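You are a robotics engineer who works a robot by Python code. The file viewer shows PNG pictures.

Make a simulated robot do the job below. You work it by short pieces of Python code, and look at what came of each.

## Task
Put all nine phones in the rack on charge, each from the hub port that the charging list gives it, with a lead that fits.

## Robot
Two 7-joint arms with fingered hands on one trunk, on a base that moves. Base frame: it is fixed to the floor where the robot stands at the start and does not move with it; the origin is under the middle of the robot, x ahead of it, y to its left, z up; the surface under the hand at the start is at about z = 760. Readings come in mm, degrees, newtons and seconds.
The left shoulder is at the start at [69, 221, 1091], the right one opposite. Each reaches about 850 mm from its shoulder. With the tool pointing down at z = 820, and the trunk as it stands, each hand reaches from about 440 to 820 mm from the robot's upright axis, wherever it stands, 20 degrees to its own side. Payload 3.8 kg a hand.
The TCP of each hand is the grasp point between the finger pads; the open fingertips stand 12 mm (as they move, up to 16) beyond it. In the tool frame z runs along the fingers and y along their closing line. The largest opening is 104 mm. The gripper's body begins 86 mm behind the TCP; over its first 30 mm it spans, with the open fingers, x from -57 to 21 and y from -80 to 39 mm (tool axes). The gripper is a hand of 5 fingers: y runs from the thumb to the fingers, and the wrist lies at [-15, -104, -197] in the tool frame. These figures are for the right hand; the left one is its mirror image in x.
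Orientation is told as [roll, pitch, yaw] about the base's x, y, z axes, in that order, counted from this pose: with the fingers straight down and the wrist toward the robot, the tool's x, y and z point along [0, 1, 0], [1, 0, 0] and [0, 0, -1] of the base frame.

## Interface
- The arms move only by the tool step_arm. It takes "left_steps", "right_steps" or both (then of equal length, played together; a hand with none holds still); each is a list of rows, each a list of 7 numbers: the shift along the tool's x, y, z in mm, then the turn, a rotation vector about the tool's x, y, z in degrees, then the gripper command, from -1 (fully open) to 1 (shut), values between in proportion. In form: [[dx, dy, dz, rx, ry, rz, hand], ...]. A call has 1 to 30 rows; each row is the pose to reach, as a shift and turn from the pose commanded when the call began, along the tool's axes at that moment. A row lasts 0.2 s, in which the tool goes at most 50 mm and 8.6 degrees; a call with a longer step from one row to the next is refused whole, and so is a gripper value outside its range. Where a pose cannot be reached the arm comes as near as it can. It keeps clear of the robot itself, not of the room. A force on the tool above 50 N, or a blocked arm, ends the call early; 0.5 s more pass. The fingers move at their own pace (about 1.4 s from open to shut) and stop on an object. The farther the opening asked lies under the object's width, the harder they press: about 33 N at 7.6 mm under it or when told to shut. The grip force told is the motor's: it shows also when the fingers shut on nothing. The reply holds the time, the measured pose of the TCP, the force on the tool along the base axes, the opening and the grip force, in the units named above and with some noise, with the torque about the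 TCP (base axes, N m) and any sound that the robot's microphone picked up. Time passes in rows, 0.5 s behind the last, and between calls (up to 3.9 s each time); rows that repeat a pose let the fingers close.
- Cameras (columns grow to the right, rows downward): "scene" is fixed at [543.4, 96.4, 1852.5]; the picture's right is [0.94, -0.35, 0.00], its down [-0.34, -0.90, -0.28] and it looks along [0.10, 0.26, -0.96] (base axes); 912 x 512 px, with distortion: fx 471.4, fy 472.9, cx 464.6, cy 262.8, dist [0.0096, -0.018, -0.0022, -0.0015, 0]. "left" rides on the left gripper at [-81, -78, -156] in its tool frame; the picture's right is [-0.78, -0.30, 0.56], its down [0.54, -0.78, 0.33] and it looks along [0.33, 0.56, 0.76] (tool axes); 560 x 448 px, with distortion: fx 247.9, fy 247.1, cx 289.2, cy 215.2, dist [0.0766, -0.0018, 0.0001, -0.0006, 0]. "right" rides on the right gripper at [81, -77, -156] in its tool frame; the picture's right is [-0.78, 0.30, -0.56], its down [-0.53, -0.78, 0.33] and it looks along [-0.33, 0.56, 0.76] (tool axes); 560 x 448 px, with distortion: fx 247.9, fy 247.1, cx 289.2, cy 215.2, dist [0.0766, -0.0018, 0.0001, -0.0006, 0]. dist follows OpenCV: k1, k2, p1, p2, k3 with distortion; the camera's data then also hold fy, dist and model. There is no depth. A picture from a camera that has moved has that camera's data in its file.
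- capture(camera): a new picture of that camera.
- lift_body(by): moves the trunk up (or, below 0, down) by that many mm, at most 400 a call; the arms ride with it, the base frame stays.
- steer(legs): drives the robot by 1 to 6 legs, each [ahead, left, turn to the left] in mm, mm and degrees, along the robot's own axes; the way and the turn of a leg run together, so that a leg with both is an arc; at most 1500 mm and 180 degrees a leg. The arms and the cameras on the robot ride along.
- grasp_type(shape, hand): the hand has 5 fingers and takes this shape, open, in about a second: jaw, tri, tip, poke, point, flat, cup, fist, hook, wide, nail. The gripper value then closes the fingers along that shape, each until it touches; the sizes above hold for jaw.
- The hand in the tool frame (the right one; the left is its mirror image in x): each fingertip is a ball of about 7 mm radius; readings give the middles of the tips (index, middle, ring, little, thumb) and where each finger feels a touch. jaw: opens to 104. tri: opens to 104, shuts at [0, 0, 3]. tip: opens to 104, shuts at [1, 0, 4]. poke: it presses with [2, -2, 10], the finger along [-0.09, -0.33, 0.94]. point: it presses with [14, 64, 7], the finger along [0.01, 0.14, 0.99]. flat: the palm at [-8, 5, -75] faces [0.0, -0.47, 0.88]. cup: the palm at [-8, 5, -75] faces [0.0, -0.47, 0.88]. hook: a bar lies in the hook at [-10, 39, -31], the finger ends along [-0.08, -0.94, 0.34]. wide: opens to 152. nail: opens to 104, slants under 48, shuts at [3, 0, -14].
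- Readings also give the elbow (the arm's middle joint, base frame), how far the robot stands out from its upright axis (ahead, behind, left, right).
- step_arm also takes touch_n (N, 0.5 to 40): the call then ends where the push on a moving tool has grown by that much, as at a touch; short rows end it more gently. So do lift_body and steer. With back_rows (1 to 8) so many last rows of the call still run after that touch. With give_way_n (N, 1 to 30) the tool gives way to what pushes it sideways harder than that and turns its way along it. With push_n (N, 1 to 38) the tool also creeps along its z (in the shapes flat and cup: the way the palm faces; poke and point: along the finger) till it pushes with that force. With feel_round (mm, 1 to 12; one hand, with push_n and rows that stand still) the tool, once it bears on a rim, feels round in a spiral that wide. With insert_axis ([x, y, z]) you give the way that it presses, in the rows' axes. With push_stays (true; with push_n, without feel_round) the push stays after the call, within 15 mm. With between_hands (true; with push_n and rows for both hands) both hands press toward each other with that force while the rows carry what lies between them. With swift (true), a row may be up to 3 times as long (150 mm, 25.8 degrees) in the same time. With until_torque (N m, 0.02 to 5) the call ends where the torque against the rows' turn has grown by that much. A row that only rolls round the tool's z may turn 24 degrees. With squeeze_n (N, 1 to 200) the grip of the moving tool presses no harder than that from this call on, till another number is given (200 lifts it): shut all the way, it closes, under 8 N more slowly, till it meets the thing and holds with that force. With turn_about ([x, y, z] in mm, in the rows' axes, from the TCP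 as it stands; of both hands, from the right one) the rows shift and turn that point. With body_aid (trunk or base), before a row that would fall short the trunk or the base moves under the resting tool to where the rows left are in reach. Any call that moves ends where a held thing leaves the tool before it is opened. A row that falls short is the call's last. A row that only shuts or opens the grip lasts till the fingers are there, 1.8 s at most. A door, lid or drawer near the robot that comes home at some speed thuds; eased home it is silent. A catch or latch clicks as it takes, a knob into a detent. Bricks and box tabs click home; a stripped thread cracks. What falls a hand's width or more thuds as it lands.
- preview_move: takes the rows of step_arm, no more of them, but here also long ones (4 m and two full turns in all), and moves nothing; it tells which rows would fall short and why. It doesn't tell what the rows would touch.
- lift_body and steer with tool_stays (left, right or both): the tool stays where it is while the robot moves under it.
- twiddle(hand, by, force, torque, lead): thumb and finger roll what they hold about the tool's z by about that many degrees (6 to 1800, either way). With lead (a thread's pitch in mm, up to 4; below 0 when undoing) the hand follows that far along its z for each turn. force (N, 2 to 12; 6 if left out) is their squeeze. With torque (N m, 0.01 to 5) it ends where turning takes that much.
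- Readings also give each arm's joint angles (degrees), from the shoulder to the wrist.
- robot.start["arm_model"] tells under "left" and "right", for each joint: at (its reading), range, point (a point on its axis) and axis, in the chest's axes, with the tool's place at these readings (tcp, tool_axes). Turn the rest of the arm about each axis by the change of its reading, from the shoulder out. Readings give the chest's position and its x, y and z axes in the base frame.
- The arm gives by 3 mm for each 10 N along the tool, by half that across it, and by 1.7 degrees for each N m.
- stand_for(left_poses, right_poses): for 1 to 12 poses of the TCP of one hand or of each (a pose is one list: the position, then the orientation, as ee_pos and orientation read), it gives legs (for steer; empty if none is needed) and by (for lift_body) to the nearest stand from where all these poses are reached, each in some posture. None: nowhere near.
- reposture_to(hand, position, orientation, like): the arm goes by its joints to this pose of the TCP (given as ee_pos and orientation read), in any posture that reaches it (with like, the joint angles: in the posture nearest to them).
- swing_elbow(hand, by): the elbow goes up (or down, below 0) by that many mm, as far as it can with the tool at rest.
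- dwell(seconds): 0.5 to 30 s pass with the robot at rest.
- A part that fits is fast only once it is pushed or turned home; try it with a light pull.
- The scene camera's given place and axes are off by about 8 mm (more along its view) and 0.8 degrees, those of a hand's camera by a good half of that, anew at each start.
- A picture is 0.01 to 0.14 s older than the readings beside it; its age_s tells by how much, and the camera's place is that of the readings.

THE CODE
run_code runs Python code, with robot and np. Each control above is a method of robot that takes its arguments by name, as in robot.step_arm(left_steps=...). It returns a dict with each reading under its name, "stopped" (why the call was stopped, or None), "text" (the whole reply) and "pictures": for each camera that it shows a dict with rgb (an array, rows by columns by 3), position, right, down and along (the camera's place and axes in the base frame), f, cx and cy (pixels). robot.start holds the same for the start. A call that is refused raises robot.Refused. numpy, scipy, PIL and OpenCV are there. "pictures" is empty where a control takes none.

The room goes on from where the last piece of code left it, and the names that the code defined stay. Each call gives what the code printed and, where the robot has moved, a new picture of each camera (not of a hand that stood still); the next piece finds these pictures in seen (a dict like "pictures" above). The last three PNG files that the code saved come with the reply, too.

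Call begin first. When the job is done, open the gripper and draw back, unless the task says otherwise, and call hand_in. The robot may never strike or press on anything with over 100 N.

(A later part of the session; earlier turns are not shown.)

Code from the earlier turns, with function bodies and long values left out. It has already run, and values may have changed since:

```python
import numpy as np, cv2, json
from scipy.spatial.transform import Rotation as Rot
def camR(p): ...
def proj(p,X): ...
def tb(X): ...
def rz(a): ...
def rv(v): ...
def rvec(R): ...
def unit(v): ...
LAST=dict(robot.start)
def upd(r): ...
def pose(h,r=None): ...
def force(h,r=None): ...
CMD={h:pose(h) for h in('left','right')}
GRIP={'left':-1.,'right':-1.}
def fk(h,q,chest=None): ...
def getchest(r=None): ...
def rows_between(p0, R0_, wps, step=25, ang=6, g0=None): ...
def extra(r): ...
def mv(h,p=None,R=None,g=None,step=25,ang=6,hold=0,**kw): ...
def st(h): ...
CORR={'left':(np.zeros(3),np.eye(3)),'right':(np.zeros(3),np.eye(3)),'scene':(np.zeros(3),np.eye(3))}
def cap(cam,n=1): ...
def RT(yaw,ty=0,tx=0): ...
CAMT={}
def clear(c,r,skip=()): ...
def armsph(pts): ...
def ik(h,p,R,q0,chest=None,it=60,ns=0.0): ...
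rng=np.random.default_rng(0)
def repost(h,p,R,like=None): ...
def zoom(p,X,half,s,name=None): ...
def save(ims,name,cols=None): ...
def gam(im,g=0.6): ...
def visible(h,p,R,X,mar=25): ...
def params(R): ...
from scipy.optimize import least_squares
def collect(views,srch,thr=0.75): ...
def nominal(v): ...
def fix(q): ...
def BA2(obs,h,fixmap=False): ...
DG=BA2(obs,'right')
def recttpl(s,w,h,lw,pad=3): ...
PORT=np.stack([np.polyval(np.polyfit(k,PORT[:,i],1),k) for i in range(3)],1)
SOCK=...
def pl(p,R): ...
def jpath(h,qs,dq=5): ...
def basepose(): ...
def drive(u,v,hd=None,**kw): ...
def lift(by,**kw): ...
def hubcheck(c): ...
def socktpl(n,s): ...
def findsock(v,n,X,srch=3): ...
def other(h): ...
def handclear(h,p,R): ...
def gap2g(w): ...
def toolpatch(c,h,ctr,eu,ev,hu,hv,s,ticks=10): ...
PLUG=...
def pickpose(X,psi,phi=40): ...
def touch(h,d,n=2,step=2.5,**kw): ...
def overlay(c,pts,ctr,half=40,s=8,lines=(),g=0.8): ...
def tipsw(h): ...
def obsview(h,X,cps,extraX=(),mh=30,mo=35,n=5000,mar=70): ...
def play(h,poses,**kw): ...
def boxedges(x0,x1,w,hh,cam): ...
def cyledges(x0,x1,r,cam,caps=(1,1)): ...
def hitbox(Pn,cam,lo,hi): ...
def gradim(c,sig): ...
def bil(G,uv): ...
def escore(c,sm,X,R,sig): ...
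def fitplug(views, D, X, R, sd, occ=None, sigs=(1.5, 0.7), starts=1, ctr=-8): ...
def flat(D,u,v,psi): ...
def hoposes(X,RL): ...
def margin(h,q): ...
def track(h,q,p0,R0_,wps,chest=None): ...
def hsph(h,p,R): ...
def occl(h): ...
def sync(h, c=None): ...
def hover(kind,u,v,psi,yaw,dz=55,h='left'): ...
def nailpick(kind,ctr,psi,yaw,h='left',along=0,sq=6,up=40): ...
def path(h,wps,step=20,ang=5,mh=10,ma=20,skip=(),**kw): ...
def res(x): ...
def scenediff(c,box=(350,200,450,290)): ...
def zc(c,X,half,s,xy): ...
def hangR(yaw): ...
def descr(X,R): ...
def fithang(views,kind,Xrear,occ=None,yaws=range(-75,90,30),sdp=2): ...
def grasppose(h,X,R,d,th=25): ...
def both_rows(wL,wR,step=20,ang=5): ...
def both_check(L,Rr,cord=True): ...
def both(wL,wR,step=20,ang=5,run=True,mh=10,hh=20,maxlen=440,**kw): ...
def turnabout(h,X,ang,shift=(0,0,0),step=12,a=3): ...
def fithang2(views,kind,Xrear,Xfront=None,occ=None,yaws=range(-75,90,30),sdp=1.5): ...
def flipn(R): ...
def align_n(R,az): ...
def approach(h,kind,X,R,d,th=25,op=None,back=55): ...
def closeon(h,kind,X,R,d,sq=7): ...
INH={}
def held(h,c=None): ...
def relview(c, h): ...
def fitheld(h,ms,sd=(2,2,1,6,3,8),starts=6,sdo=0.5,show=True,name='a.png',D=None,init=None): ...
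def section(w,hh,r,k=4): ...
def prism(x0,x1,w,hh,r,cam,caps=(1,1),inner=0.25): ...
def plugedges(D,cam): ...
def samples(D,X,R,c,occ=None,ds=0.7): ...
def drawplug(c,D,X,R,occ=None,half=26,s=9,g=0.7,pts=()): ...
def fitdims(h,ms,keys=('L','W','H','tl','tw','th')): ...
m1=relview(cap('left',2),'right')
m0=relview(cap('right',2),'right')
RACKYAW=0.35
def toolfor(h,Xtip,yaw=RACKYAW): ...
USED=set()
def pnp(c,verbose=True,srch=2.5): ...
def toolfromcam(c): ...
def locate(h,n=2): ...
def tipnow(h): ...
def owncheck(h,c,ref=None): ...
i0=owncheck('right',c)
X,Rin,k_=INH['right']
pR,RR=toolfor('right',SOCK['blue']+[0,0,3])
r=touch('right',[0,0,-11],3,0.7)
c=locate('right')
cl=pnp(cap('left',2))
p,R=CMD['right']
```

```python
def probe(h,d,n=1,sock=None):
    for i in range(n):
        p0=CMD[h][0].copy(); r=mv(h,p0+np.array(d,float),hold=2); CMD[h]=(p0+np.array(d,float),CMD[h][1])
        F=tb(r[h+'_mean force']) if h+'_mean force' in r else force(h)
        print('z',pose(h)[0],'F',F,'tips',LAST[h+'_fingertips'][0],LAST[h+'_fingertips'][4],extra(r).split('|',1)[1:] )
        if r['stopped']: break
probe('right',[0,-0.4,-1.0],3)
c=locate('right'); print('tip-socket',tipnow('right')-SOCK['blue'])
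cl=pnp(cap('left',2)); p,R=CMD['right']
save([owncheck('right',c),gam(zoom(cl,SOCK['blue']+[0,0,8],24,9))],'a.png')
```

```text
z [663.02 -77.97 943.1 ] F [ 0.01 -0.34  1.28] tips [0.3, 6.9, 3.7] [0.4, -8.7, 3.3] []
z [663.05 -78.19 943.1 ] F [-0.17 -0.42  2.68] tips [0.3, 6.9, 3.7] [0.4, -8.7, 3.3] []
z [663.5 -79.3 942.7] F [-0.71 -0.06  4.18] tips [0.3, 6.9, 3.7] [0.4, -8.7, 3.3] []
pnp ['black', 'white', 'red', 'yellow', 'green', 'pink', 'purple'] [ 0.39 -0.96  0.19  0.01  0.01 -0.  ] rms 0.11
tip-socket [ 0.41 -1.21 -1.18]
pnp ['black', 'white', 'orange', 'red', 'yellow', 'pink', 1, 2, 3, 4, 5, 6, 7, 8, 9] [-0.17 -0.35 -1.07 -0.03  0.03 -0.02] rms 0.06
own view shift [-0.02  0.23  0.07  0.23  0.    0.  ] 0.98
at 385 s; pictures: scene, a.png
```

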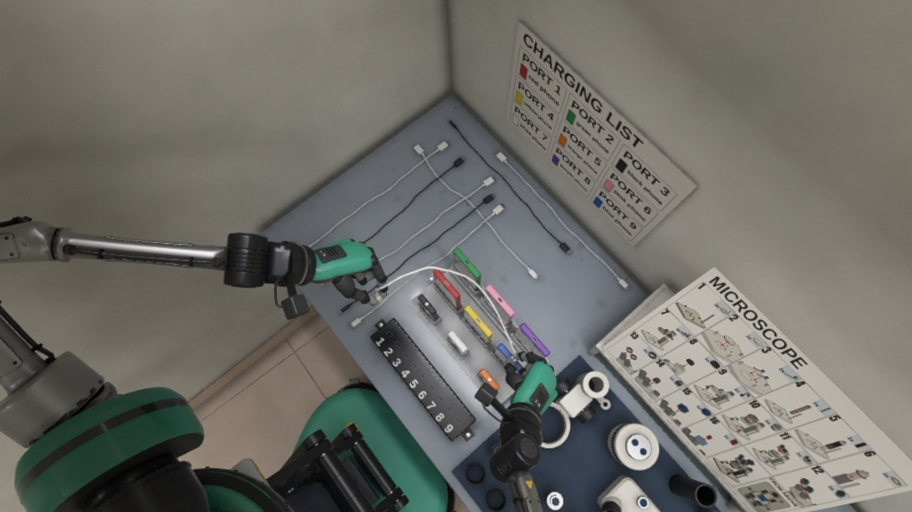

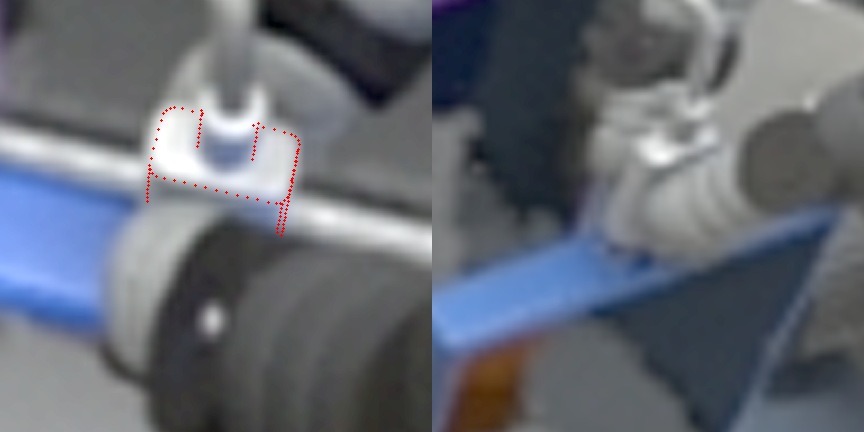

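```python
mv('right',CMD['right'][0]+[0,0,4.5],step=2,hold=1); st('right')
Xs=SOCK['blue']+[0,0,4]
def obsview(h,X,cps,extraX=(),mh=20,mo=30,n=4000,mar=45,maxrot=110):
    out=[]
    Rs=Rot.random(n,random_state=3).as_matrix()
    for cp in cps:
      if clear(np.array([cp],float),np.array([28.]))[0]<mh: continue
      for R in Rs:
        a=np.linalg.norm(rvec(CMD[h][1].T@R))
        if a>maxrot: continue
        p=np.asarray(cp,float)-R@CAMT[h][0]
        if visible(h,p,R,X,mar) is None or any(visible(h,p,R,Y,10) is None for Y in extraX): continue
        if clear(*hsph(h,p,R))[0]<mh or handclear(h,p,R)<mo: continue
        out.append((a,p,R))
    out.sort(key=lambda a:a[0]); res=[]
    for a,p,R in out[:40]:
        q,e,pts=ik(h,p,R,LAST[h+'_joint angles'])
        if e<1 and clear(*armsph(pts))[0]>18: res.append((a,p,R,q))
    return res
for cps in([[600,30,990]],[[640,50,1000]],[[560,-10,980]]):
    o=obsview('left',Xs,cps); print(cps,len(o))
    for a,p,R,q in o[:3]: print('  ',round(a),p,params(R),q.round(),handclear('left',p,R),clear(*hsph('left',p,R)))
```

```text
right p [663.37 -79.68 945.  ] F [ 0.63 -0.01 -0.1 ] gap 2.0 gf 9.2 tips [0.3, 6.9, 3.7] [0.4, -8.7, 3.3] q [108, 40, -124, 108, 42, -32, 116] elb [ 392. -438. 1248.]
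[[600, 30, 990]] 0
[[640, 50, 1000]] 0
[[560, -10, 980]] 0
at 387 s; pictures: scene
```

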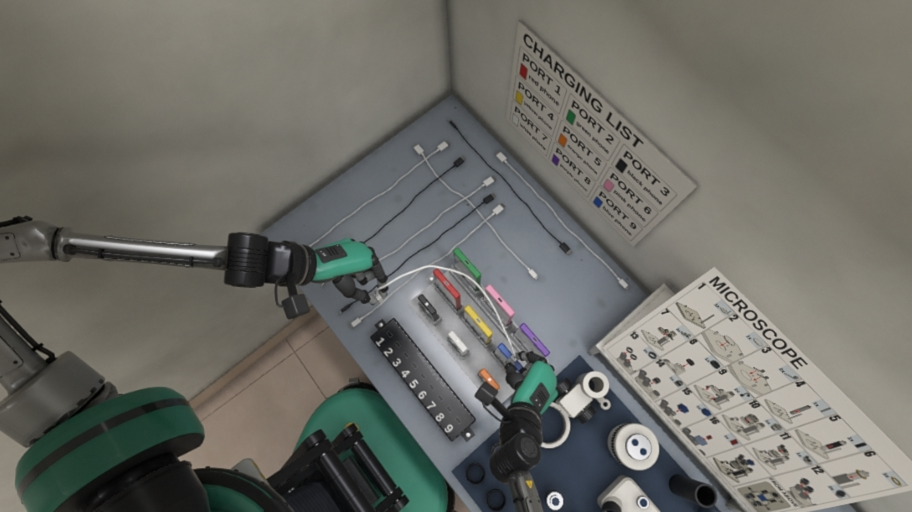

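```python
def obsview(h,X,cps,extraX=(),mh=20,mo=30,n=1500,mar=45,maxrot=110,verbose=False):
    out=[];Rc=CMD[h][1]; oc,orad=other(h); X=np.asarray(X,float); t,Rm=CAMT[h]
    for cp in cps:
      cp=np.asarray(cp,float); d=unit(X-cp)
      for i in range(n):
        uv=[mar+(560-2*mar)*rng.random(),mar+(448-2*mar)*rng.random()]
        dc=unit([(uv[0]-289)/248,(uv[1]-215)/248,1]); dt_=Rm.T@dc
        R=rv(d*360*rng.random())@Rot.align_vectors([d],[dt_])[0].as_matrix()
        a=np.linalg.norm(rvec(Rc.T@R))
        if a>maxrot: continue
        p=cp-R@t; c,r=hsph(h,p,R)
        if clear(c,r)[0]<mh or (np.linalg.norm(c[:,None]-oc[None],axis=2)-r[:,None]-orad[None]).min()<mo: continue
        if visible(h,p,R,X,mar-10) is None or any(visible(h,p,R,Y,10) is None for Y in extraX): continue
        out.append((a,p,R))
    out.sort(key=lambda a:a[0]); res=[]
    if verbose: print('geom',len(out))
    for a,p,R in out[:30]:
        q,e,pts=ik(h,p,R,LAST[h+'_joint angles'])
        if e<1 and clear(*armsph(pts))[0]>18: res.append((a,p,R,q))
    return res
for cps in([[600,30,1000]],[[640,70,1020]],[[560,10,990]],[[560,60,1020]],[[510,-20,970]]):
    o=obsview('left',Xs,cps,verbose=True); print(cps,len(o))
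    for a,p,R,q in o[:2]: print('  ',round(a),p,params(R),q.round(),handclear('left',p,R),clear(*hsph('left',p,R)))
```

```text
geom 36
[[600, 30, 1000]] 0
geom 50
[[640, 70, 1020]] 0
geom 26
[[560, 10, 990]] 0
geom 87
[[560, 60, 1020]] 1
   76 [746.72  28.45 991.65] [-43.18  26.7  -38.94] [-64. 142.  40. 101. -46. -29. 128.] 112.92439440432727 (26.7, 'row3', 6)
geom 39
[[510, -20, 970]] 0
at 387 s; pictures: none, as the robot has not moved
```

```python
c=locate('right'); i0=owncheck('right',c)
pR,RR=toolfor('right',SOCK['blue']+[0,-0.3,0.8]); mv('right',pR,RR,step=2,hold=1); c=locate('right'); print('tip-socket',tipnow('right')-SOCK['blue'])
def feel(h,n,rad,rows=3):
    ax=CMD[h][1].T@np.array([0,0,-1.])
    r=play(h,[(CMD[h][0],CMD[h][1],GRIP[h])]*rows,push_n=n,feel_round=rad,insert_axis=[float(a) for a in ax]); print(extra(r)); st(h); return r
t0=LAST['t']; r=feel('right',7,2); print(LAST['t']-t0)
c=locate('right'); print('tip-socket',tipnow('right')-SOCK['blue'])
cl=pnp(cap('left',2))
save([i0,owncheck('right',c),gam(zoom(cl,SOCK['blue']+[0,0,8],24,9))],'a.png')
```

```text
pnp ['black', 'white', 'red', 'yellow', 'green', 'pink', 'purple'] [ 0.1   0.14  0.36 -0.01  0.03  0.03] rms 0.12
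own view shift [-0.01  0.21 -0.11 -0.67  0.    0.  ] 0.97
pnp ['black', 'white', 'red', 'yellow', 'green', 'pink', 'purple'] [-0.17  0.1   0.26  0.02  0.08 -0.03] rms 0.14
tip-socket [ 0.1  -1.1   1.06]
right joints allow a turn about the tool's z of: [140.0, -360.0] | the right tool went since the first touch: [0.4, 0.3, -2.3]
right p [663.25 -79.43 940.2 ] F [-0.17 -0.47  5.1 ] gap 2.1 gf 9.7 tips [0.3, 6.9, 3.7] [0.4, -8.7, 3.3] q [105, 41, -120, 108, 41, -34, 114] elb [ 391. -442. 1239.]
17.200000000000045
pnp ['white', 'red', 'yellow', 'green', 'pink', 'purple'] [-0.3  -0.02 -0.07  0.02  0.03  0.04] rms 0.14
tip-socket [-0.13 -1.4  -3.46]
pnp ['black', 'white', 'orange', 'red', 'yellow', 'pink', 1, 2, 3, 4, 5, 6, 7, 8, 9] [-0.17 -0.33 -1.1  -0.03  0.02 -0.02] rms 0.06
own view shift [-0.02  0.01  0.16  0.01  0.    0.  ] 0.9
at 405 s; pictures: scene, right, a.png
```

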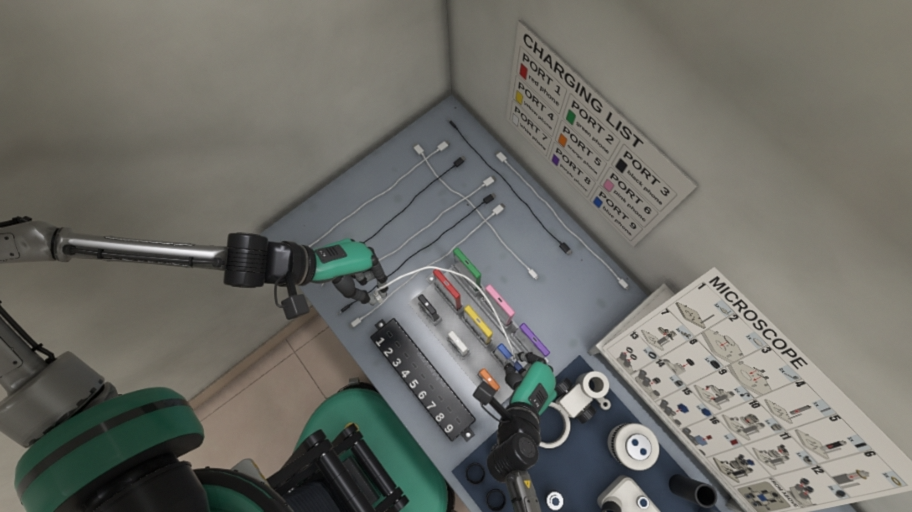

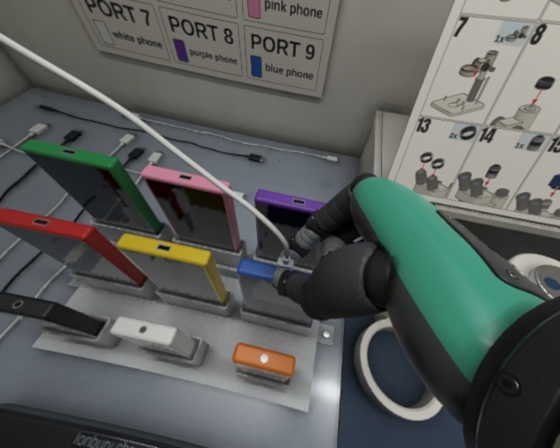

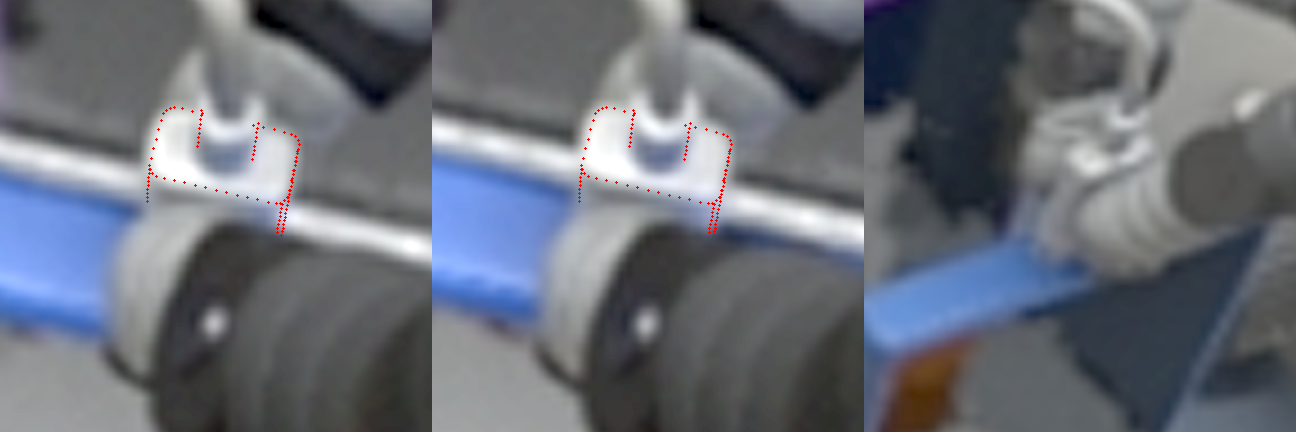

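```python
probe('right',[0,0.15,-1.0],5)
c=locate('right'); print('tip-socket',tipnow('right')-SOCK['blue'])
cl=pnp(cap('left',2))
save([owncheck('right',c),gam(zoom(cl,SOCK['blue']+[0,0,8],24,9))],'a.png')
```

```text
z [663.02 -79.45 940.  ] F [-0.19  0.4   5.45] tips [0.3, 6.9, 3.7] [0.4, -8.7, 3.3] []
z [663.15 -79.39 939.8 ] F [-0.75 -0.58  7.13] tips [0.3, 6.9, 3.7] [0.4, -8.7, 3.3] []
z [663.28 -79.33 939.7 ] F [-0.5  -0.18  7.27] tips [0.3, 6.9, 3.7] [0.4, -8.7, 3.3] []
z [662.39 -79.44 940.7 ] F [-0.6  -0.35  9.01] tips [0.3, 6.9, 3.7] [0.4, -8.7, 3.3] []
z [663.67 -78.83 939.7 ] F [-0.79 -0.01 10.38] tips [0.3, 6.9, 3.7] [0.4, -8.7, 3.3] []
pnp ['white', 'red', 'yellow', 'green', 'pink', 'purple'] [-0.15 -0.22 -0.2   0.    0.03  0.04] rms 0.14
tip-socket [ 0.38 -0.98 -4.84]
pnp ['black', 'white', 'orange', 'red', 'yellow', 'pink', 1, 2, 3, 4, 5, 6, 7, 8, 9] [-0.35 -0.42 -0.41 -0.    0.02  0.01] rms 0.06
own view shift [-0.03  0.43  0.72  0.71  0.    0.  ] 0.95
at 409 s; pictures: scene, a.png
```

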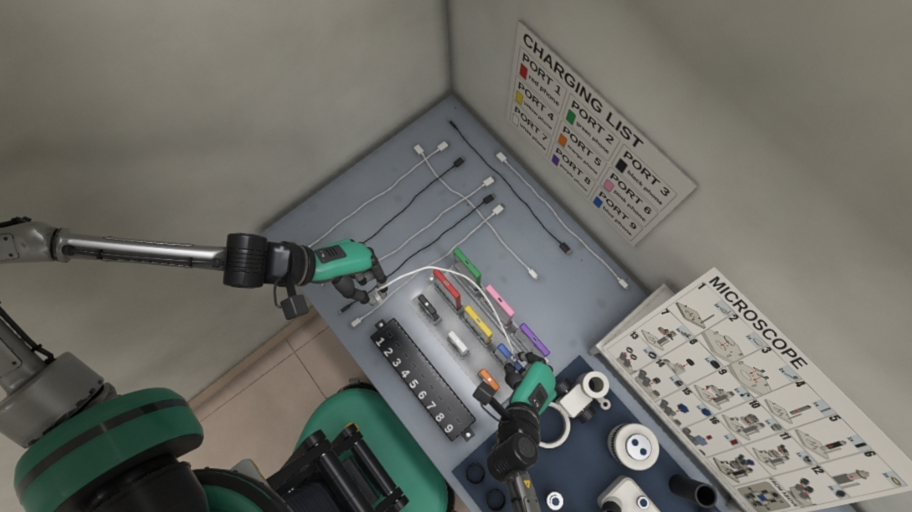

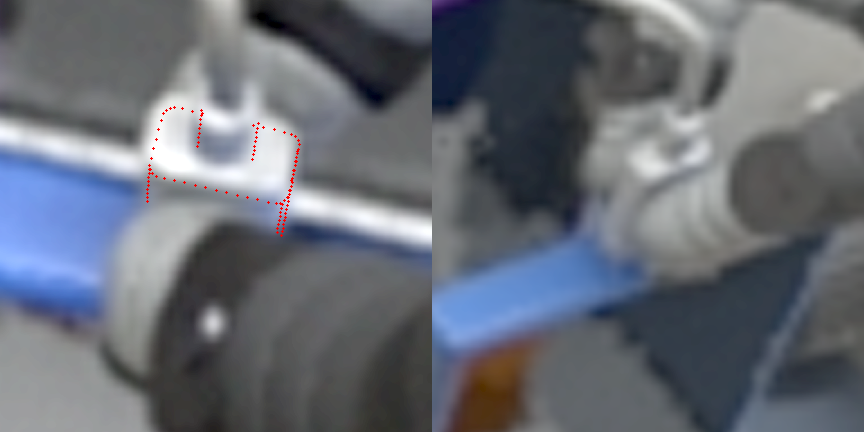

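```python
def worldfit(views,kind,X,R,occ,sd=(2,1,1,4,4,3),starts=6):
    X,R,x,s_=fitplug(views,PLUG[kind],X,R,sd,occ,(1.2,0.7),starts=starts); return X,R,s_
p,R=CMD['right']; Xw,Rw=p+R@INH['right'][0],R@INH['right'][1]; oc=occl('right')
X1,R1,s_=worldfit([c,cl],'C',Xw+[0,0,1],Rw,oc); print(descr(X1,R1),X1-SOCK['blue'],'rear',X1-20.6*R1[:,0]-SOCK['blue'],s_)
save([drawplug(v,PLUG['C'],X1,R1,oc,half=22,s=11,pts=[SOCK['blue']]) for v in(c,cl)],'a.png')
```

```text
front [662.8 -76.8 926.9] axis [ 0.01 -0.03 -1.  ] yaw 0.1 [ 0.58 -0.71  2.9 ] rear [ 0.26 -0.18 23.49] 0.7724474238263568
at 409 s; pictures: a.png
```

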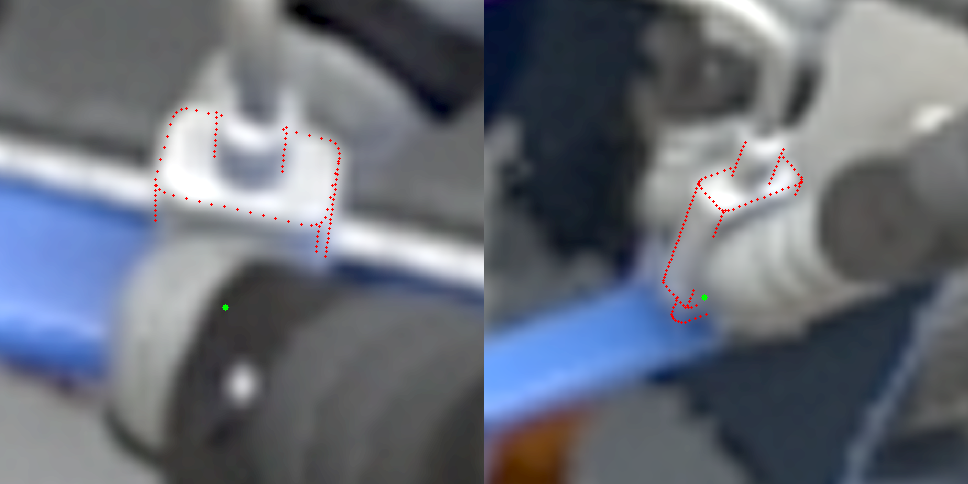

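```python
mv('right',g=1,hold=1,squeeze_n=15); st('right')
probe('right',[0,0.0,-1.0],4)
def depth(h,n,other_=None):
    c=locate(h); cl=pnp(cap(other_ or('left' if h=='right' else 'right'),2),False); kind=INH[h][2]
    p,R=CMD[h]; Xw,Rw=p+R@INH[h][0],R@INH[h][1]; oc=occl(h)
    X1,R1,s_=worldfit([c,cl],kind,Xw+[0,0,1],Rw,oc); print(descr(X1,R1),'front-socket',X1-n,round(s_,2))
    save([drawplug(v,PLUG[kind],X1,R1,oc,half=22,s=10,pts=[n]) for v in(c,cl)],'a.png')
depth('right',SOCK['blue'])
```

```text
right p [663.67 -78.83 939.6 ] F [-0.12 -0.91  9.9 ] gap 2.3 gf 15.2 tips [0.3, 6.9, 3.7] [0.4, -8.7, 3.3] q [105, 41, -120, 107, 40, -34, 115] elb [ 395. -441. 1236.]
z [663.33 -78.61 936.5 ] F [-0.03 -0.7   8.2 ] tips [0.3, 6.9, 3.7] [0.4, -8.7, 3.3] [' heard: snap']
z [663.14 -78.54 936.3 ] F [-0.35 -0.3   9.4 ] tips [0.3, 6.9, 3.7] [0.4, -8.7, 3.3] []
z [662.12 -80.19 936.3 ] F [-0.33  0.6   9.34] tips [0.3, 6.9, 3.7] [0.4, -8.7, 3.3] []
z [662.38 -80.07 936.  ] F [-0.27 -0.35 11.02] tips [0.3, 6.9, 3.7] [0.4, -8.7, 3.3] []
pnp ['white', 'red', 'yellow', 'green', 'pink', 'purple'] [ 0.25  0.17 -0.66 -0.    0.01 -0.02] rms 0.11
front [662.2 -77.  923.5] axis [-0.01 -0.04 -1.  ] yaw 0.7 front-socket [ 0.05 -0.9  -0.54] 0.74
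at 412 s; pictures: scene, right, a.png
```

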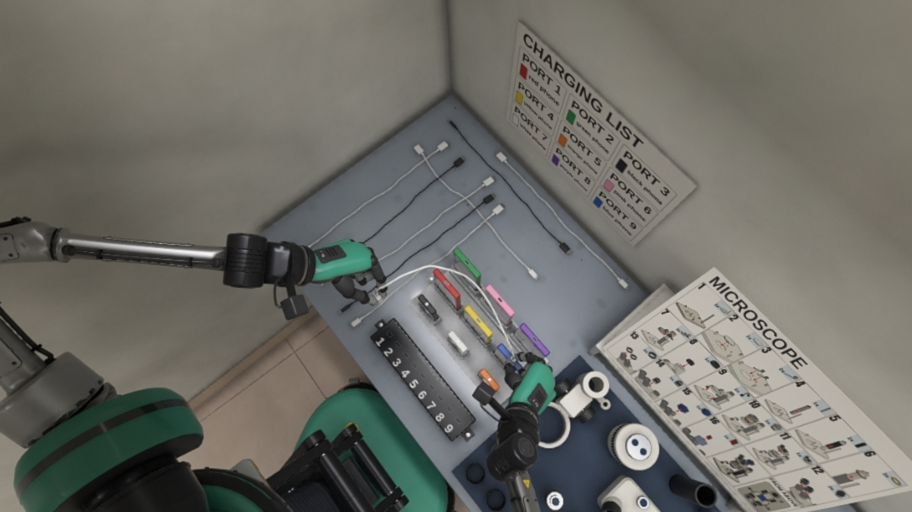

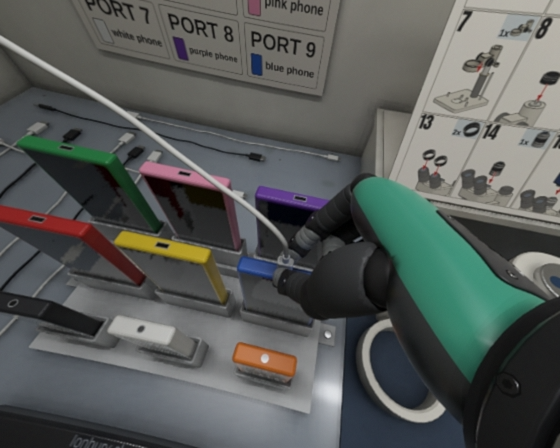

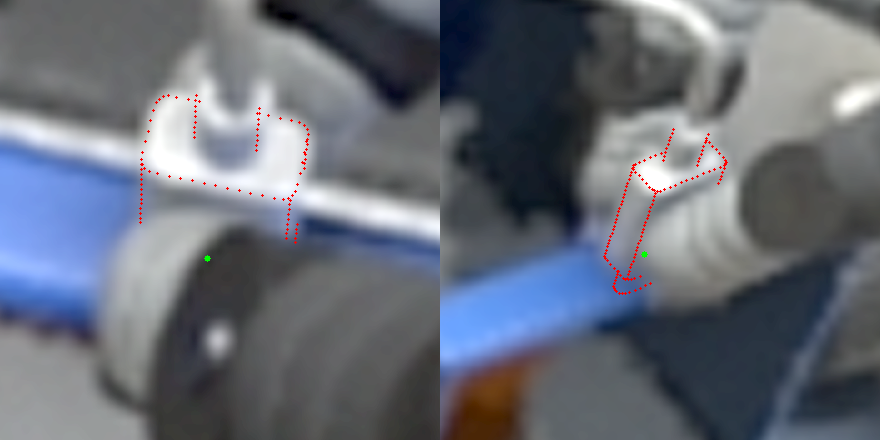

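```python
def unload(h):
    for i in range(3):
        F=force(h)[2]
        if F<1.5: break
        mv(h,CMD[h][0]+[0,0,F/1.5],step=3,hold=1)
    CMD[h]=pose(h); print('F',force(h))
def release(h,op=20,side=25,up=45):
    unload(h); mv(h,g=gap2g(op),hold=2); sg=-1 if h=='right' else 1
    p,R=CMD[h]; r=play(h,rows_between(p,R,[(p+[0,sg*4,6],R,GRIP[h]),(p+[0,sg*side,up],R,GRIP[h])],6,5),touch_n=4); print(r['stopped']); st(h)
release('right'); USED.add('blue')
c=cap('right',2); cl=cap('left',2)
save([gam(zoom(v,SOCK['blue']+[0,0,8],30,7)) for v in(c,cl)],'a.png')
```

```text
OFF by 6.3 0.4 right joints allow a turn about the tool's z of: [140.0, -360.0]
OFF by 8.4 0.5 right joints allow a turn about the tool's z of: [140.0, -360.0]
F [ 0.42  0.59 -0.8 ]
None
right p [ 661.51 -103.55  982.  ] F [-0.44  0.26  0.5 ] gap 19.9 gf 0.0 tips [-0.3, 17.0, 4.1] [0.0, -18.1, 3.3] q [112, 45, -122, 111, 51, -33, 106] elb [ 374. -460. 1264.]
at 419 s; pictures: scene, right, a.png
```

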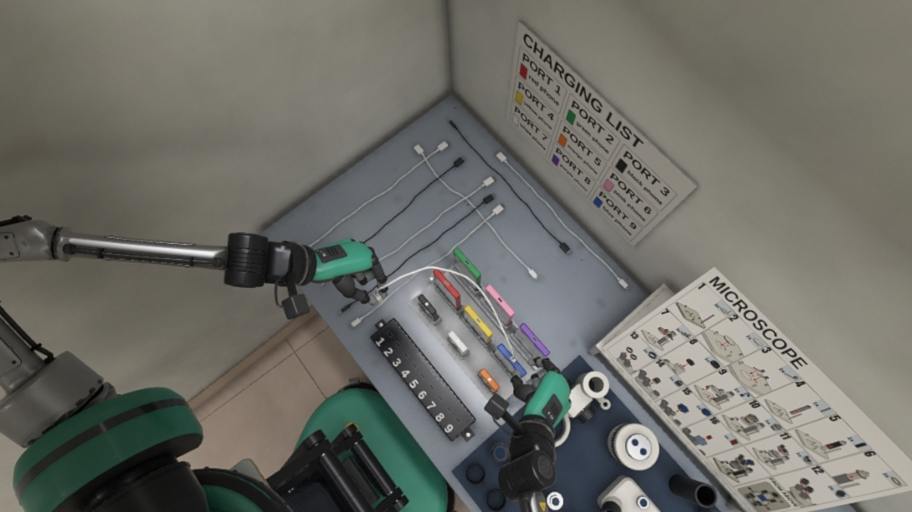

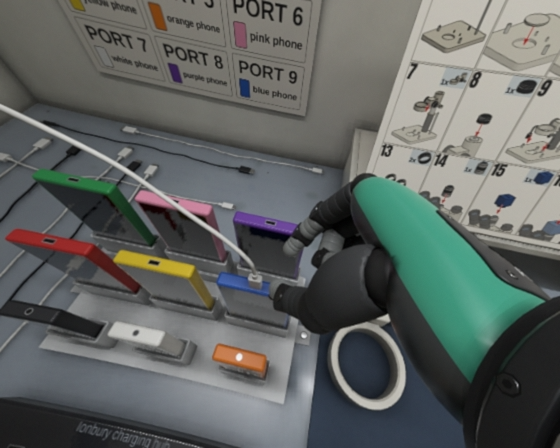

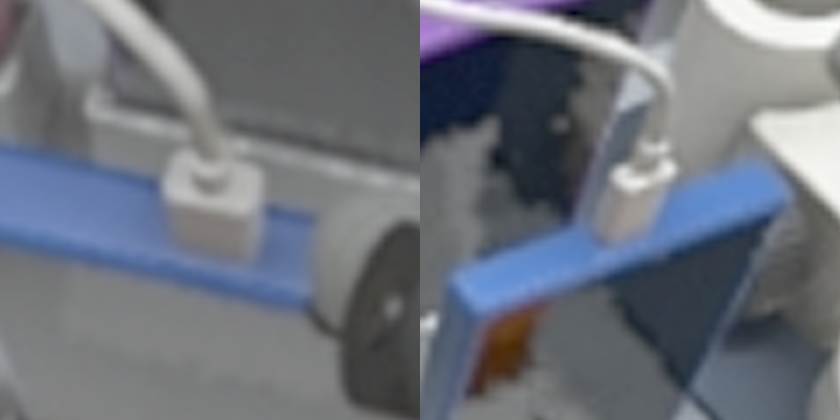

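```python
r=path('right',[([640,-190,1040],RT(0,20)),([520,-330,1000],RT(30,0,-10))]); st('right')
pL,RL=toolfor('left',PORT[8]+[0,0,50]); print(pL,params(RL))
r=path('left',[([500,30,1000],RL),(pL+[-10,10,50],RL),(pL,RL)],step=14); st('left'); upd(robot.dwell(seconds=2))
```

```text
right p [ 520.2  -332.09  999.9 ] F [-0.88  0.21  0.4 ] gap 19.9 gf 0.0 tips [-0.3, 17.0, 4.1] [0.0, -18.1, 3.3] q [123, 106, -122, 135, 81, -45, 1] elb [ 111. -555. 1171.]
[506.57 -95.53 873.33] [ -0.33 -24.12  -0.48]
NOT MOVED (52.2, 'row1', 2) (93.5, 'lwall', 12) 64.2 left hand would fall short: row 1, 2, 3 (row 1: joint 4 at its end (1 is at the shoulder); short by 37.0 mm and 0.0 degrees; another posture of the arm reaches the last pose; with body_aid the robot looks for a place from which the rows are in reach)
left fing
left p [ 540.72  148.84 1078.4 ] F [ 0.5  -0.07  0.3 ] gap 1.2 gf 8.9 tips [-2.8, 5.6, 5.5] [-2.9, -9.8, 2.9] q [7, 126, -4, 136, 100, -22, 58] elb [ 184.  411. 1379.]
at 425 s; pictures: scene, right
```

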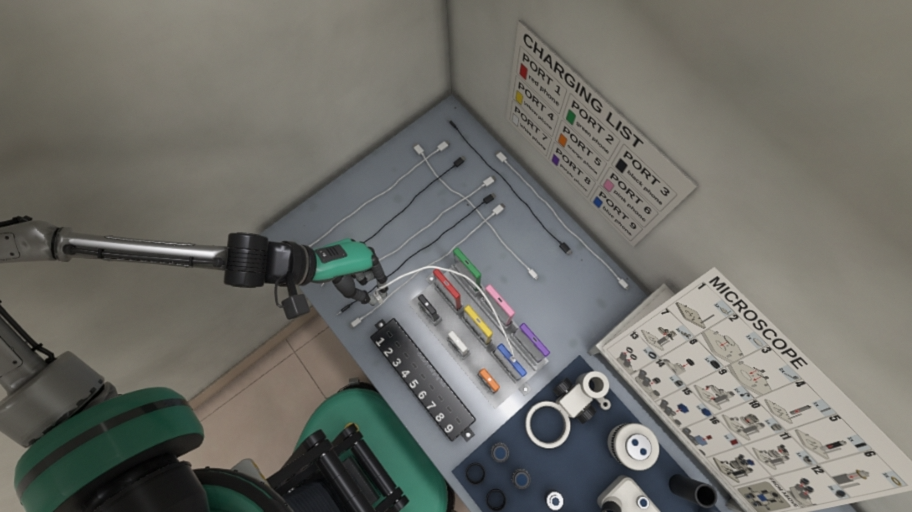

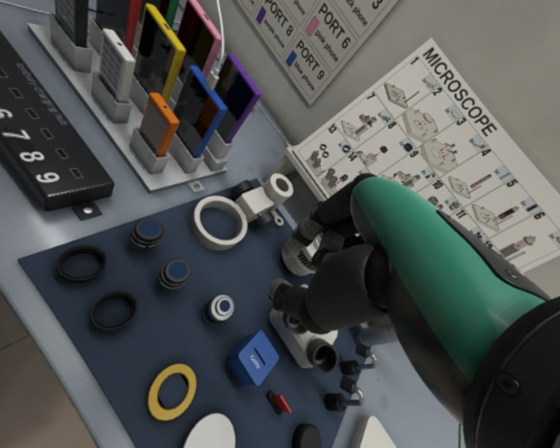

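```python
drive(55,-70,0,tool_stays='both'); st('left'); st('right')
def elbow(h,by):
    r=upd(robot.swing_elbow(hand=h,by=by)); CMD[h]=pose(h); print(extra(r).split('|')[-1],r['stopped']); st(h)
elbow('left',-170)
pL,RL=toolfor('left',PORT[8]+[0,0,50])
r=path('left',[([510,30,1000],RL),(pL+[0,10,50],RL),(pL,RL)],step=14); st('left'); upd(robot.dwell(seconds=2))
```

```text
base (array([ 50.95, -70.71]), -0.5999999999999979) None 
left p [ 538.57  149.07 1077.5 ] F [ 0.19  1.42 -0.5 ] gap 1.4 gf 9.0 tips [-2.8, 5.6, 5.5] [-1.9, -9.5, 2.2] q [-12, 122, 12, 119, 108, -26, 46] elb [ 161.  398. 1353.]
right p [ 520.35 -332.57 1001.3 ] F [-0.11  0.57  0.4 ] gap 19.9 gf 0.0 tips [-0.3, 17.0, 4.1] [0.0, -18.1, 3.3] q [120, 86, -122, 122, 81, -37, 10] elb [ 126. -580. 1214.]
left hand out of reach, approached as far as the arm can: row 1 None
left p [ 538.51  148.89 1077.7 ] F [ 0.23 -0.83  0.5 ] gap 1.4 gf 9.3 tips [-2.8, 5.6, 5.5] [-1.9, -9.5, 2.2] q [-52, 101, 63, 119, 89, -48, 51] elb [ 165.  432. 1240.]
NOT MOVED (52.2, 'row1', 2) (52.5, 'lwall', 12) 54.4 left hand would fall short: row 2, 3 (row 2: joint 1, 2 at its end (1 is at the shoulder); short by 11.0 mm and 0.0 degrees; another posture of the arm reaches the last pose; with body_aid the robot looks for a place from which the rows are in reach)
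left fing
left p [ 538.51  148.89 1077.7 ] F [ 0.23 -0.83  0.5 ] gap 1.4 gf 9.3 tips [-2.8, 5.6, 5.5] [-1.9, -9.5, 2.2] q [-52, 101, 63, 119, 89, -48, 51] elb [ 165.  432. 1240.]
at 431 s; pictures: scene
```

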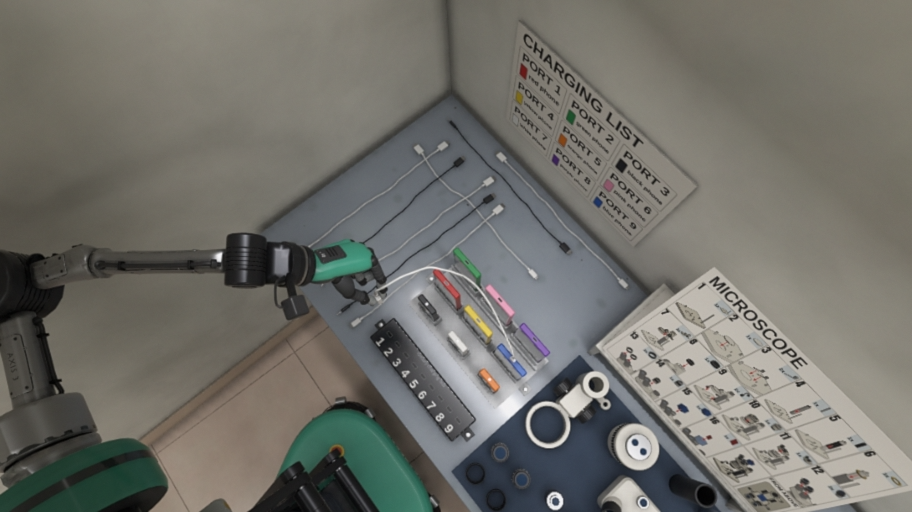

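```python
def chest_at(u,v,hd=0,dz=0):
    cp,cR=getchest(); b,h0=basepose(); Rz=rz(hd-h0); return np.array([u,v,dz])+Rz@(cp-np.r_[b,0]),Rz@cR
q0=np.array(LAST['left_joint angles']); p0,R0_=CMD['left']
q1,e,_=ik('left',p0,R0_,[q0[0]+180,180-q0[1],q0[2]-180,*q0[3:]]); print(q1.round(),e)
for t in np.linspace(0,1,6): a=fk('left',q0+(q1-q0)*t); print((a[0]-p0).round(),a[2][3].round(),np.linalg.norm(a[0]-SOCK['blue']).round())
pE,RE=toolfor('left',PORT[8]+[0,0,-8])
for b in((50,-70),(50,-200),(0,-150),(0,-250),(-40,-150)):
    ch=chest_at(*b)
    for nm,qq in(('now',q0),('other',q1)):
        qa,e,_=ik('left',p0,R0_,qq,ch); a=track('left',qa,p0,R0_,[(pL,RL),(pE,RE)],ch); print(b,nm,a[0].round(),round(a[1]),round(a[3],1))
```

```text
[ 128.   79. -117.  120.   89.  -49.   51.] 0.0074025230619282
[ 2. -0.  1.] [ 164.  432. 1239.] 299.0
[-1. 54.  4.] [ 130.  439. 1240.] 344.0
[-4. 69. -0.] [ 114.  442. 1220.] 355.0
[-3. 43. -4.] [ 125.  441. 1202.] 332.0
[-1.  7. -3.] [ 150.  437. 1207.] 303.0
[ 0. -0.  0.] [ 163.  432. 1238.] 299.0
(50, -70) now [-64. 145.  38. 119.  15. -30. 145.] 2 97.1
(50, -70) other [  86.   31. -118.  108.   20.  -46.  123.] 19 0.0
(50, -200) now [-64. 145.  25. 116.  -4. -29. 159.] 2 15.2
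(50, -200) other [  87.   54. -121.  114.   17.  -34.  113.] 20 0.1
(0, -150) now [-64. 145.  32. 110.  10. -24. 147.] 2 60.3
(0, -150) other [  87.   41. -117.  103.   25.  -34.  111.] 22 0.1
(0, -250) now [-64. 145.  21. 105. -15. -19. 170.] 2 7.7
(0, -250) other [  89.   56. -120.  104.   30.  -23.   99.] 18 0.1
(-40, -150) now [-64. 145.  34. 105.  14. -20. 144.] 2 77.3
(-40, -150) other [  88.   37. -118.   94.   32.  -29.  106.] 20 0.1
at 431 s; pictures: none, as the robot has not moved
```

```python
r=path('left',[([545,90,1070],CMD['left'][1])],step=14); st('left')
q0=np.array(LAST['left_joint angles']); p0,R0_=CMD['left']
q1,e,_=ik('left',p0,R0_,[q0[0]+180,180-q0[1],q0[2]-180,*q0[3:]]); print(q1.round(),e)
dm=0
for t in np.linspace(0,1,6): a=fk('left',q0+(q1-q0)*t); d=np.linalg.norm(a[0]-SOCK['blue']); dm=max(dm,d); print((a[0]-p0).round(),a[2][3].round(),d.round())
if dm<360: r=repost('left',p0,R0_,q1)
```

```text
left p [ 545.93   89.83 1068.8 ] F [-0.3  -0.85 -0.6 ] gap 1.4 gf 9.1 tips [-2.8, 5.6, 5.5] [-1.9, -9.5, 2.2] q [-50, 112, 56, 120, 82, -43, 66] elb [ 201.  410. 1273.]
[ 130.   68. -124.  120.   82.  -43.   66.] 0.009441133766535425
[ 0. -1.  2.] [ 204.  411. 1275.] 250.0
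[  5. 109.  14.] [ 137.  432. 1276.] 337.0
[ -0. 136.   6.] [ 109.  443. 1234.] 357.0
[ 3. 80. -1.] [ 133.  440. 1199.] 307.0
[1. 8. 1.] [ 181.  428. 1211.] 255.0
[-0. -0.  0.] [ 203.  412. 1274.] 250.0
Traceback (most recent call last):
  File "code94", line 7, in <module>
    if dm<360: r=repost('left',p0,R0_,q1)
                 ~~~~~~^^^^^^^^^^^^^^^^^^
  File "code9", line 4, in repost
    r=upd(robot.reposture_to(hand=h,position=[float(x) for x in bt(p)],orientation=[float(x) for x in R2ori(R)],**kw))
          ~~~~~~~~~~~~~~~~~~^^^^^^^^^^^^^^^^^^^^^^^^^^^^^^^^^^^^^^^^^^^^^^^^^^^^^^^^^^^^^^^^^^^^^^^^^^^^^^^^^^^^^^^^^
Refused: it found no way there; nothing moved
at 432 s; pictures: scene, left
```

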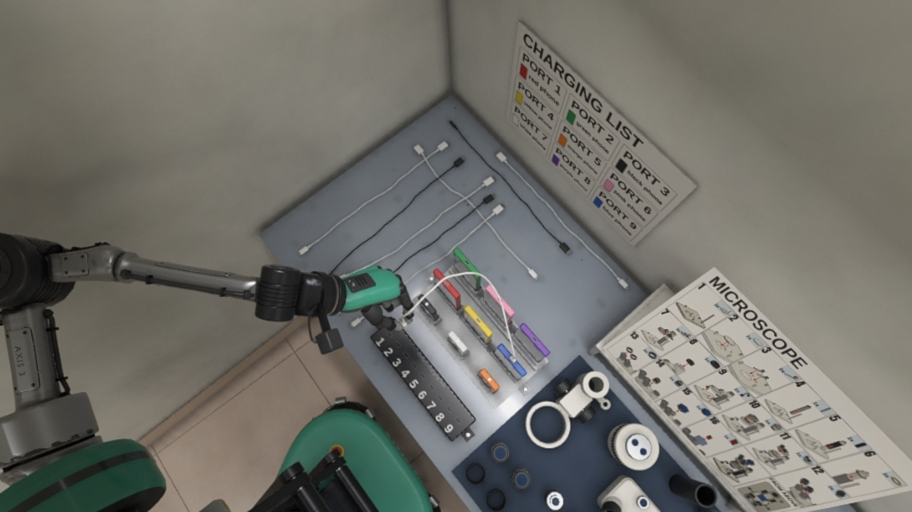

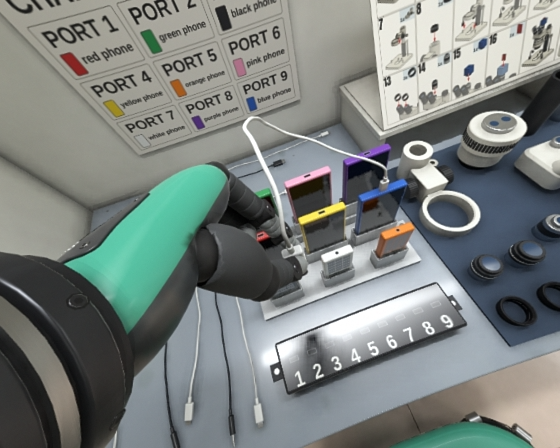

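```python
p0,R0_=CMD['left']
def lateral_err(h,p,R,ch):
    best=None
    for q1_ in(20,60,100):
        def f(x):
            a=fk(h,[q1_,90,*x],ch); return np.r_[a[0]-p,200*Rot.from_matrix(a[1]@R.T).as_rotvec()]
        s_=least_squares(f,[12-q1_,120,90,-40,50]); 
        if best is None or s_.cost<best[0]: best=(s_.cost,q1_,s_.x)
    return np.sqrt(2*best[0]).round(1),best[1],best[2].round()
for b in((50,-120),(50,-170),(50,-200),(90,-120),(90,-150),(90,-170)): print(b,lateral_err('left',p0,R0_,chest_at(*b)))
```

```text
(50, -120) (np.float64(48.1), 20, array([-14., 128.,  80., -40.,  52.]))
(50, -170) (np.float64(29.2), 20, array([-13., 121.,  89., -44.,  41.]))
(50, -200) (np.float64(20.2), 20, array([-12., 117.,  93., -46.,  35.]))
(90, -120) (np.float64(22.3), 20, array([-12., 131.,  81., -46.,  54.]))
(90, -150) (np.float64(9.9), 20, array([-11., 126.,  86., -49.,  47.]))
(90, -170) (np.float64(2.6), 20, array([-10., 123.,  89., -50.,  43.]))
at 432 s; pictures: none, as the robot has not moved
```

```python
drive(92,-175,0,tool_stays='both'); st('left'); st('right')
sh=fk('left',LAST['left_joint angles'])[2][1]; print('shoulder',sh)
dz=sh[2]-tb(LAST['left_elbow'])[2]
if abs(dz)>15: elbow('left',float(dz))
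def flipcheck(h,anchor=None):
    q0=np.array(LAST[h+'_joint angles']); p0,R0_=CMD[h]
    q1,e,_=ik(h,p0,R0_,[q0[0]+180 if q0[0]<0 else q0[0],180-q0[1],q0[2]-180 if q0[0]<0 else q0[2],*q0[3:]]); 
    print(q0,q1.round(),round(e,1),max(np.linalg.norm(fk(h,q0+(q1-q0)*t)[0]-p0) for t in np.linspace(0,1,9))); return q1
q1=flipcheck('left')
```

```text
base (array([  90.15, -174.82]), -0.5) None 
left p [ 544.5   87.9 1069.3] F [ 0.3  -0.64 -0.2 ] gap 1.4 gf 8.8 tips [-2.8, 5.6, 5.5] [-1.9, -9.5, 2.2] q [-44, 89, 54, 123, 90, -52, 42] elb [ 151.  340. 1209.]
right p [ 519.1  -333.08 1000.5 ] F [ 0.15 -0.48 -1.  ] gap 19.9 gf 0.0 tips [-0.3, 17.0, 4.1] [0.0, -18.1, 3.3] q [116, 76, -118, 136, 57, -42, 44] elb [ 213. -675. 1232.]
shoulder [ 124.35   46.29 1209.51]
[-43.7  88.6  54.5 123.4  89.9 -52.1  41.7] [ 136.   91. -126.  124.   90.  -52.   42.] 0.0 6.654757007626924
at 436 s; pictures: scene
```

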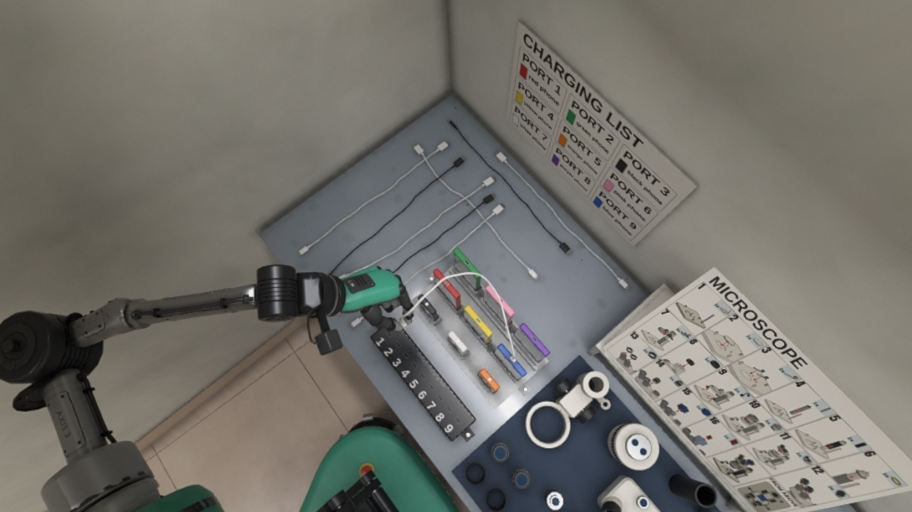

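```python
q0=np.array(LAST['left_joint angles']); p0,R0_=CMD['left']
q1,e,_=ik('left',p0,R0_,[80,88,q0[2]-(80-q0[0]),*q0[3:]]); print(q1.round(),e)
try: r=repost('left',p0,R0_,q1)
except robot.Refused as ex: print(ex)
```

```text
[ 80.  91. -69. 124.  90. -51.  42.] 0.002073517780702158
 None
left p [ 544.14   87.49 1070.2 ] F [-1.4  -0.35  0.  ] gap 1.1 gf 9.6 tips [-2.5, 7.1, 4.0] [-2.7, -10.1, 3.5] q [-44, 89, 54, 124, 90, -52, 42] elb [ 150.  337. 1211.]
at 440 s; pictures: scene
```

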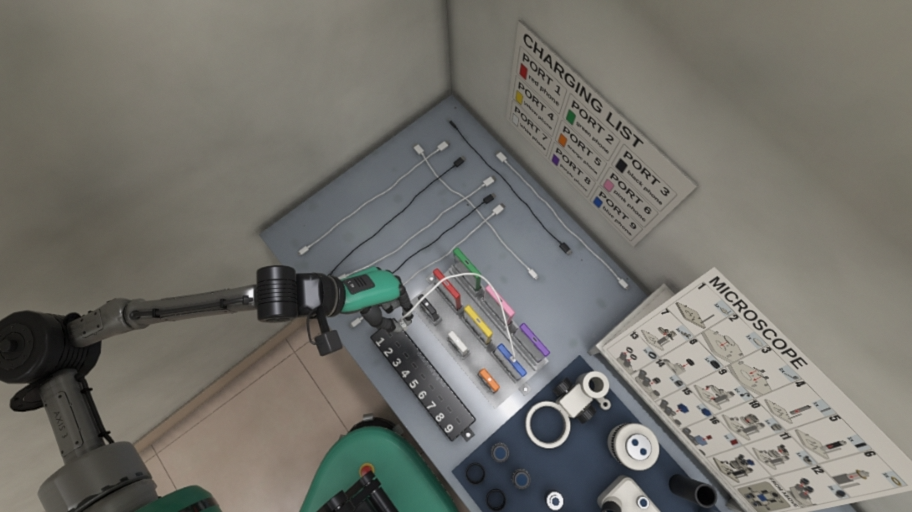

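```python
elbow('left',-90)
pL,RL=toolfor('left',PORT[8]+[0,0,50])
if LAST['left_joint angles'][1]<85:
    r=path('left',[([520,10,1000],RL),(pL+[0,10,50],RL),(pL,RL)],step=14); st('left'); upd(robot.dwell(seconds=2))
```

```text
None
left p [ 544.89   88.39 1069.4 ] F [-0.72  0.36  0.7 ] gap 1.1 gf 9.2 tips [-2.5, 7.1, 4.0] [-2.7, -10.1, 3.5] q [11, 69, 8, 123, 78, -70, 40] elb [ 168.  322. 1119.]
left p [507.93 -95.83 872.6 ] F [-0.55 -0.34 -0.2 ] gap 0.9 gf 9.1 tips [-3.8, 7.8, 4.1] [0.6, -9.8, 2.5] q [12, 44, -34, 128, 24, -62, 61] elb [178. 239. 996.]
at 449 s; pictures: scene, left
```

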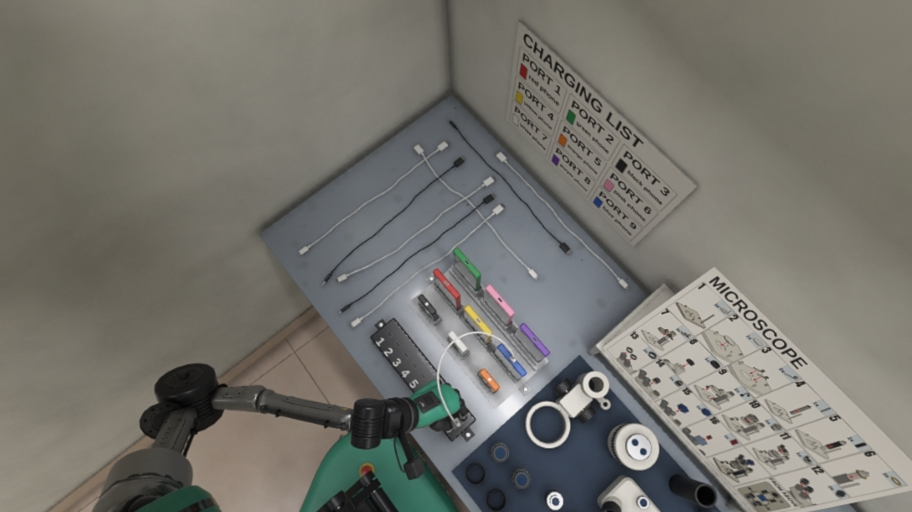

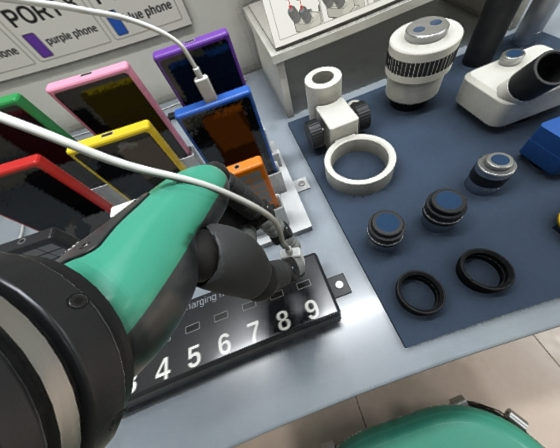

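```python
Xs=pose('left')[0]+[0,0,-10]
for cps in([[480,-240,900]],[[430,-220,900]],[[400,-200,890]],[[530,-260,920]]):
    o=obsview('right',Xs,cps,verbose=True,mh=25); print(cps,len(o))
    for a,p,R,q in o[:2]: print('  ',round(a),p,params(R),q.round(),handclear('right',p,R),clear(*hsph('right',p,R)))
```

```text
geom 12
[[480, -240, 900]] 12
   80 [ 630.49 -131.84  948.13] [ 57.7  -50.14 -56.27] [  66.   41.  -94.   96. -116.  -22.  131.] 63.49063559957784 (26.0, 'row2', 5)
   80 [ 629.99 -131.96  949.92] [ 57.32 -51.26 -56.51] [  65.   41.  -92.   97. -117.  -21.  129.] 62.9906831333206 (27.2, 'row2', 5)
geom 9
[[430, -220, 900]] 9
   63 [ 614.44 -187.42  939.8 ] [ 32.95 -40.2  -58.18] [  72.   44. -110.  110.  -62.  -48.   91.] 94.44565306141924 (38.9, 'micro', 6)
   70 [ 601.13 -149.48  949.03] [ 43.11 -42.28 -61.14] [  66.   44. -101.  107.  -81.  -35.  101.] 63.86687499229154 (48.4, 'micro', 6)
geom 32
[[400, -200, 890]] 30
   60 [ 576.62 -128.33  908.17] [ 46.74  -9.92 -65.1 ] [  50.   40.  -90.   98. -103.  -38.  145.] 42.510227915106334 (26.3, 'row1', 5)
   60 [ 587.24 -196.06  929.85] [ 23.74 -36.32 -60.27] [  73.   42. -117.  113.  -58.  -64.   89.] 91.5388428219351 (28.8, 'micro', 5)
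geom 8
[[530, -260, 920]] 8
   88 [612.56 -88.38 939.81] [ 90.17 -30.91 -55.19] [ 71.  25. -94.  65.   6.  53.  30.] 46.0737036259807 (26.3, 'row2', 6)
   89 [605.99 -85.32 939.34] [ 91.99 -28.15 -56.54] [ 73.  23. -99.  63.  11.  57.  30.] 40.62263397540569 (30.1, 'row1', 5)
at 449 s; pictures: none, as the robot has not moved
```

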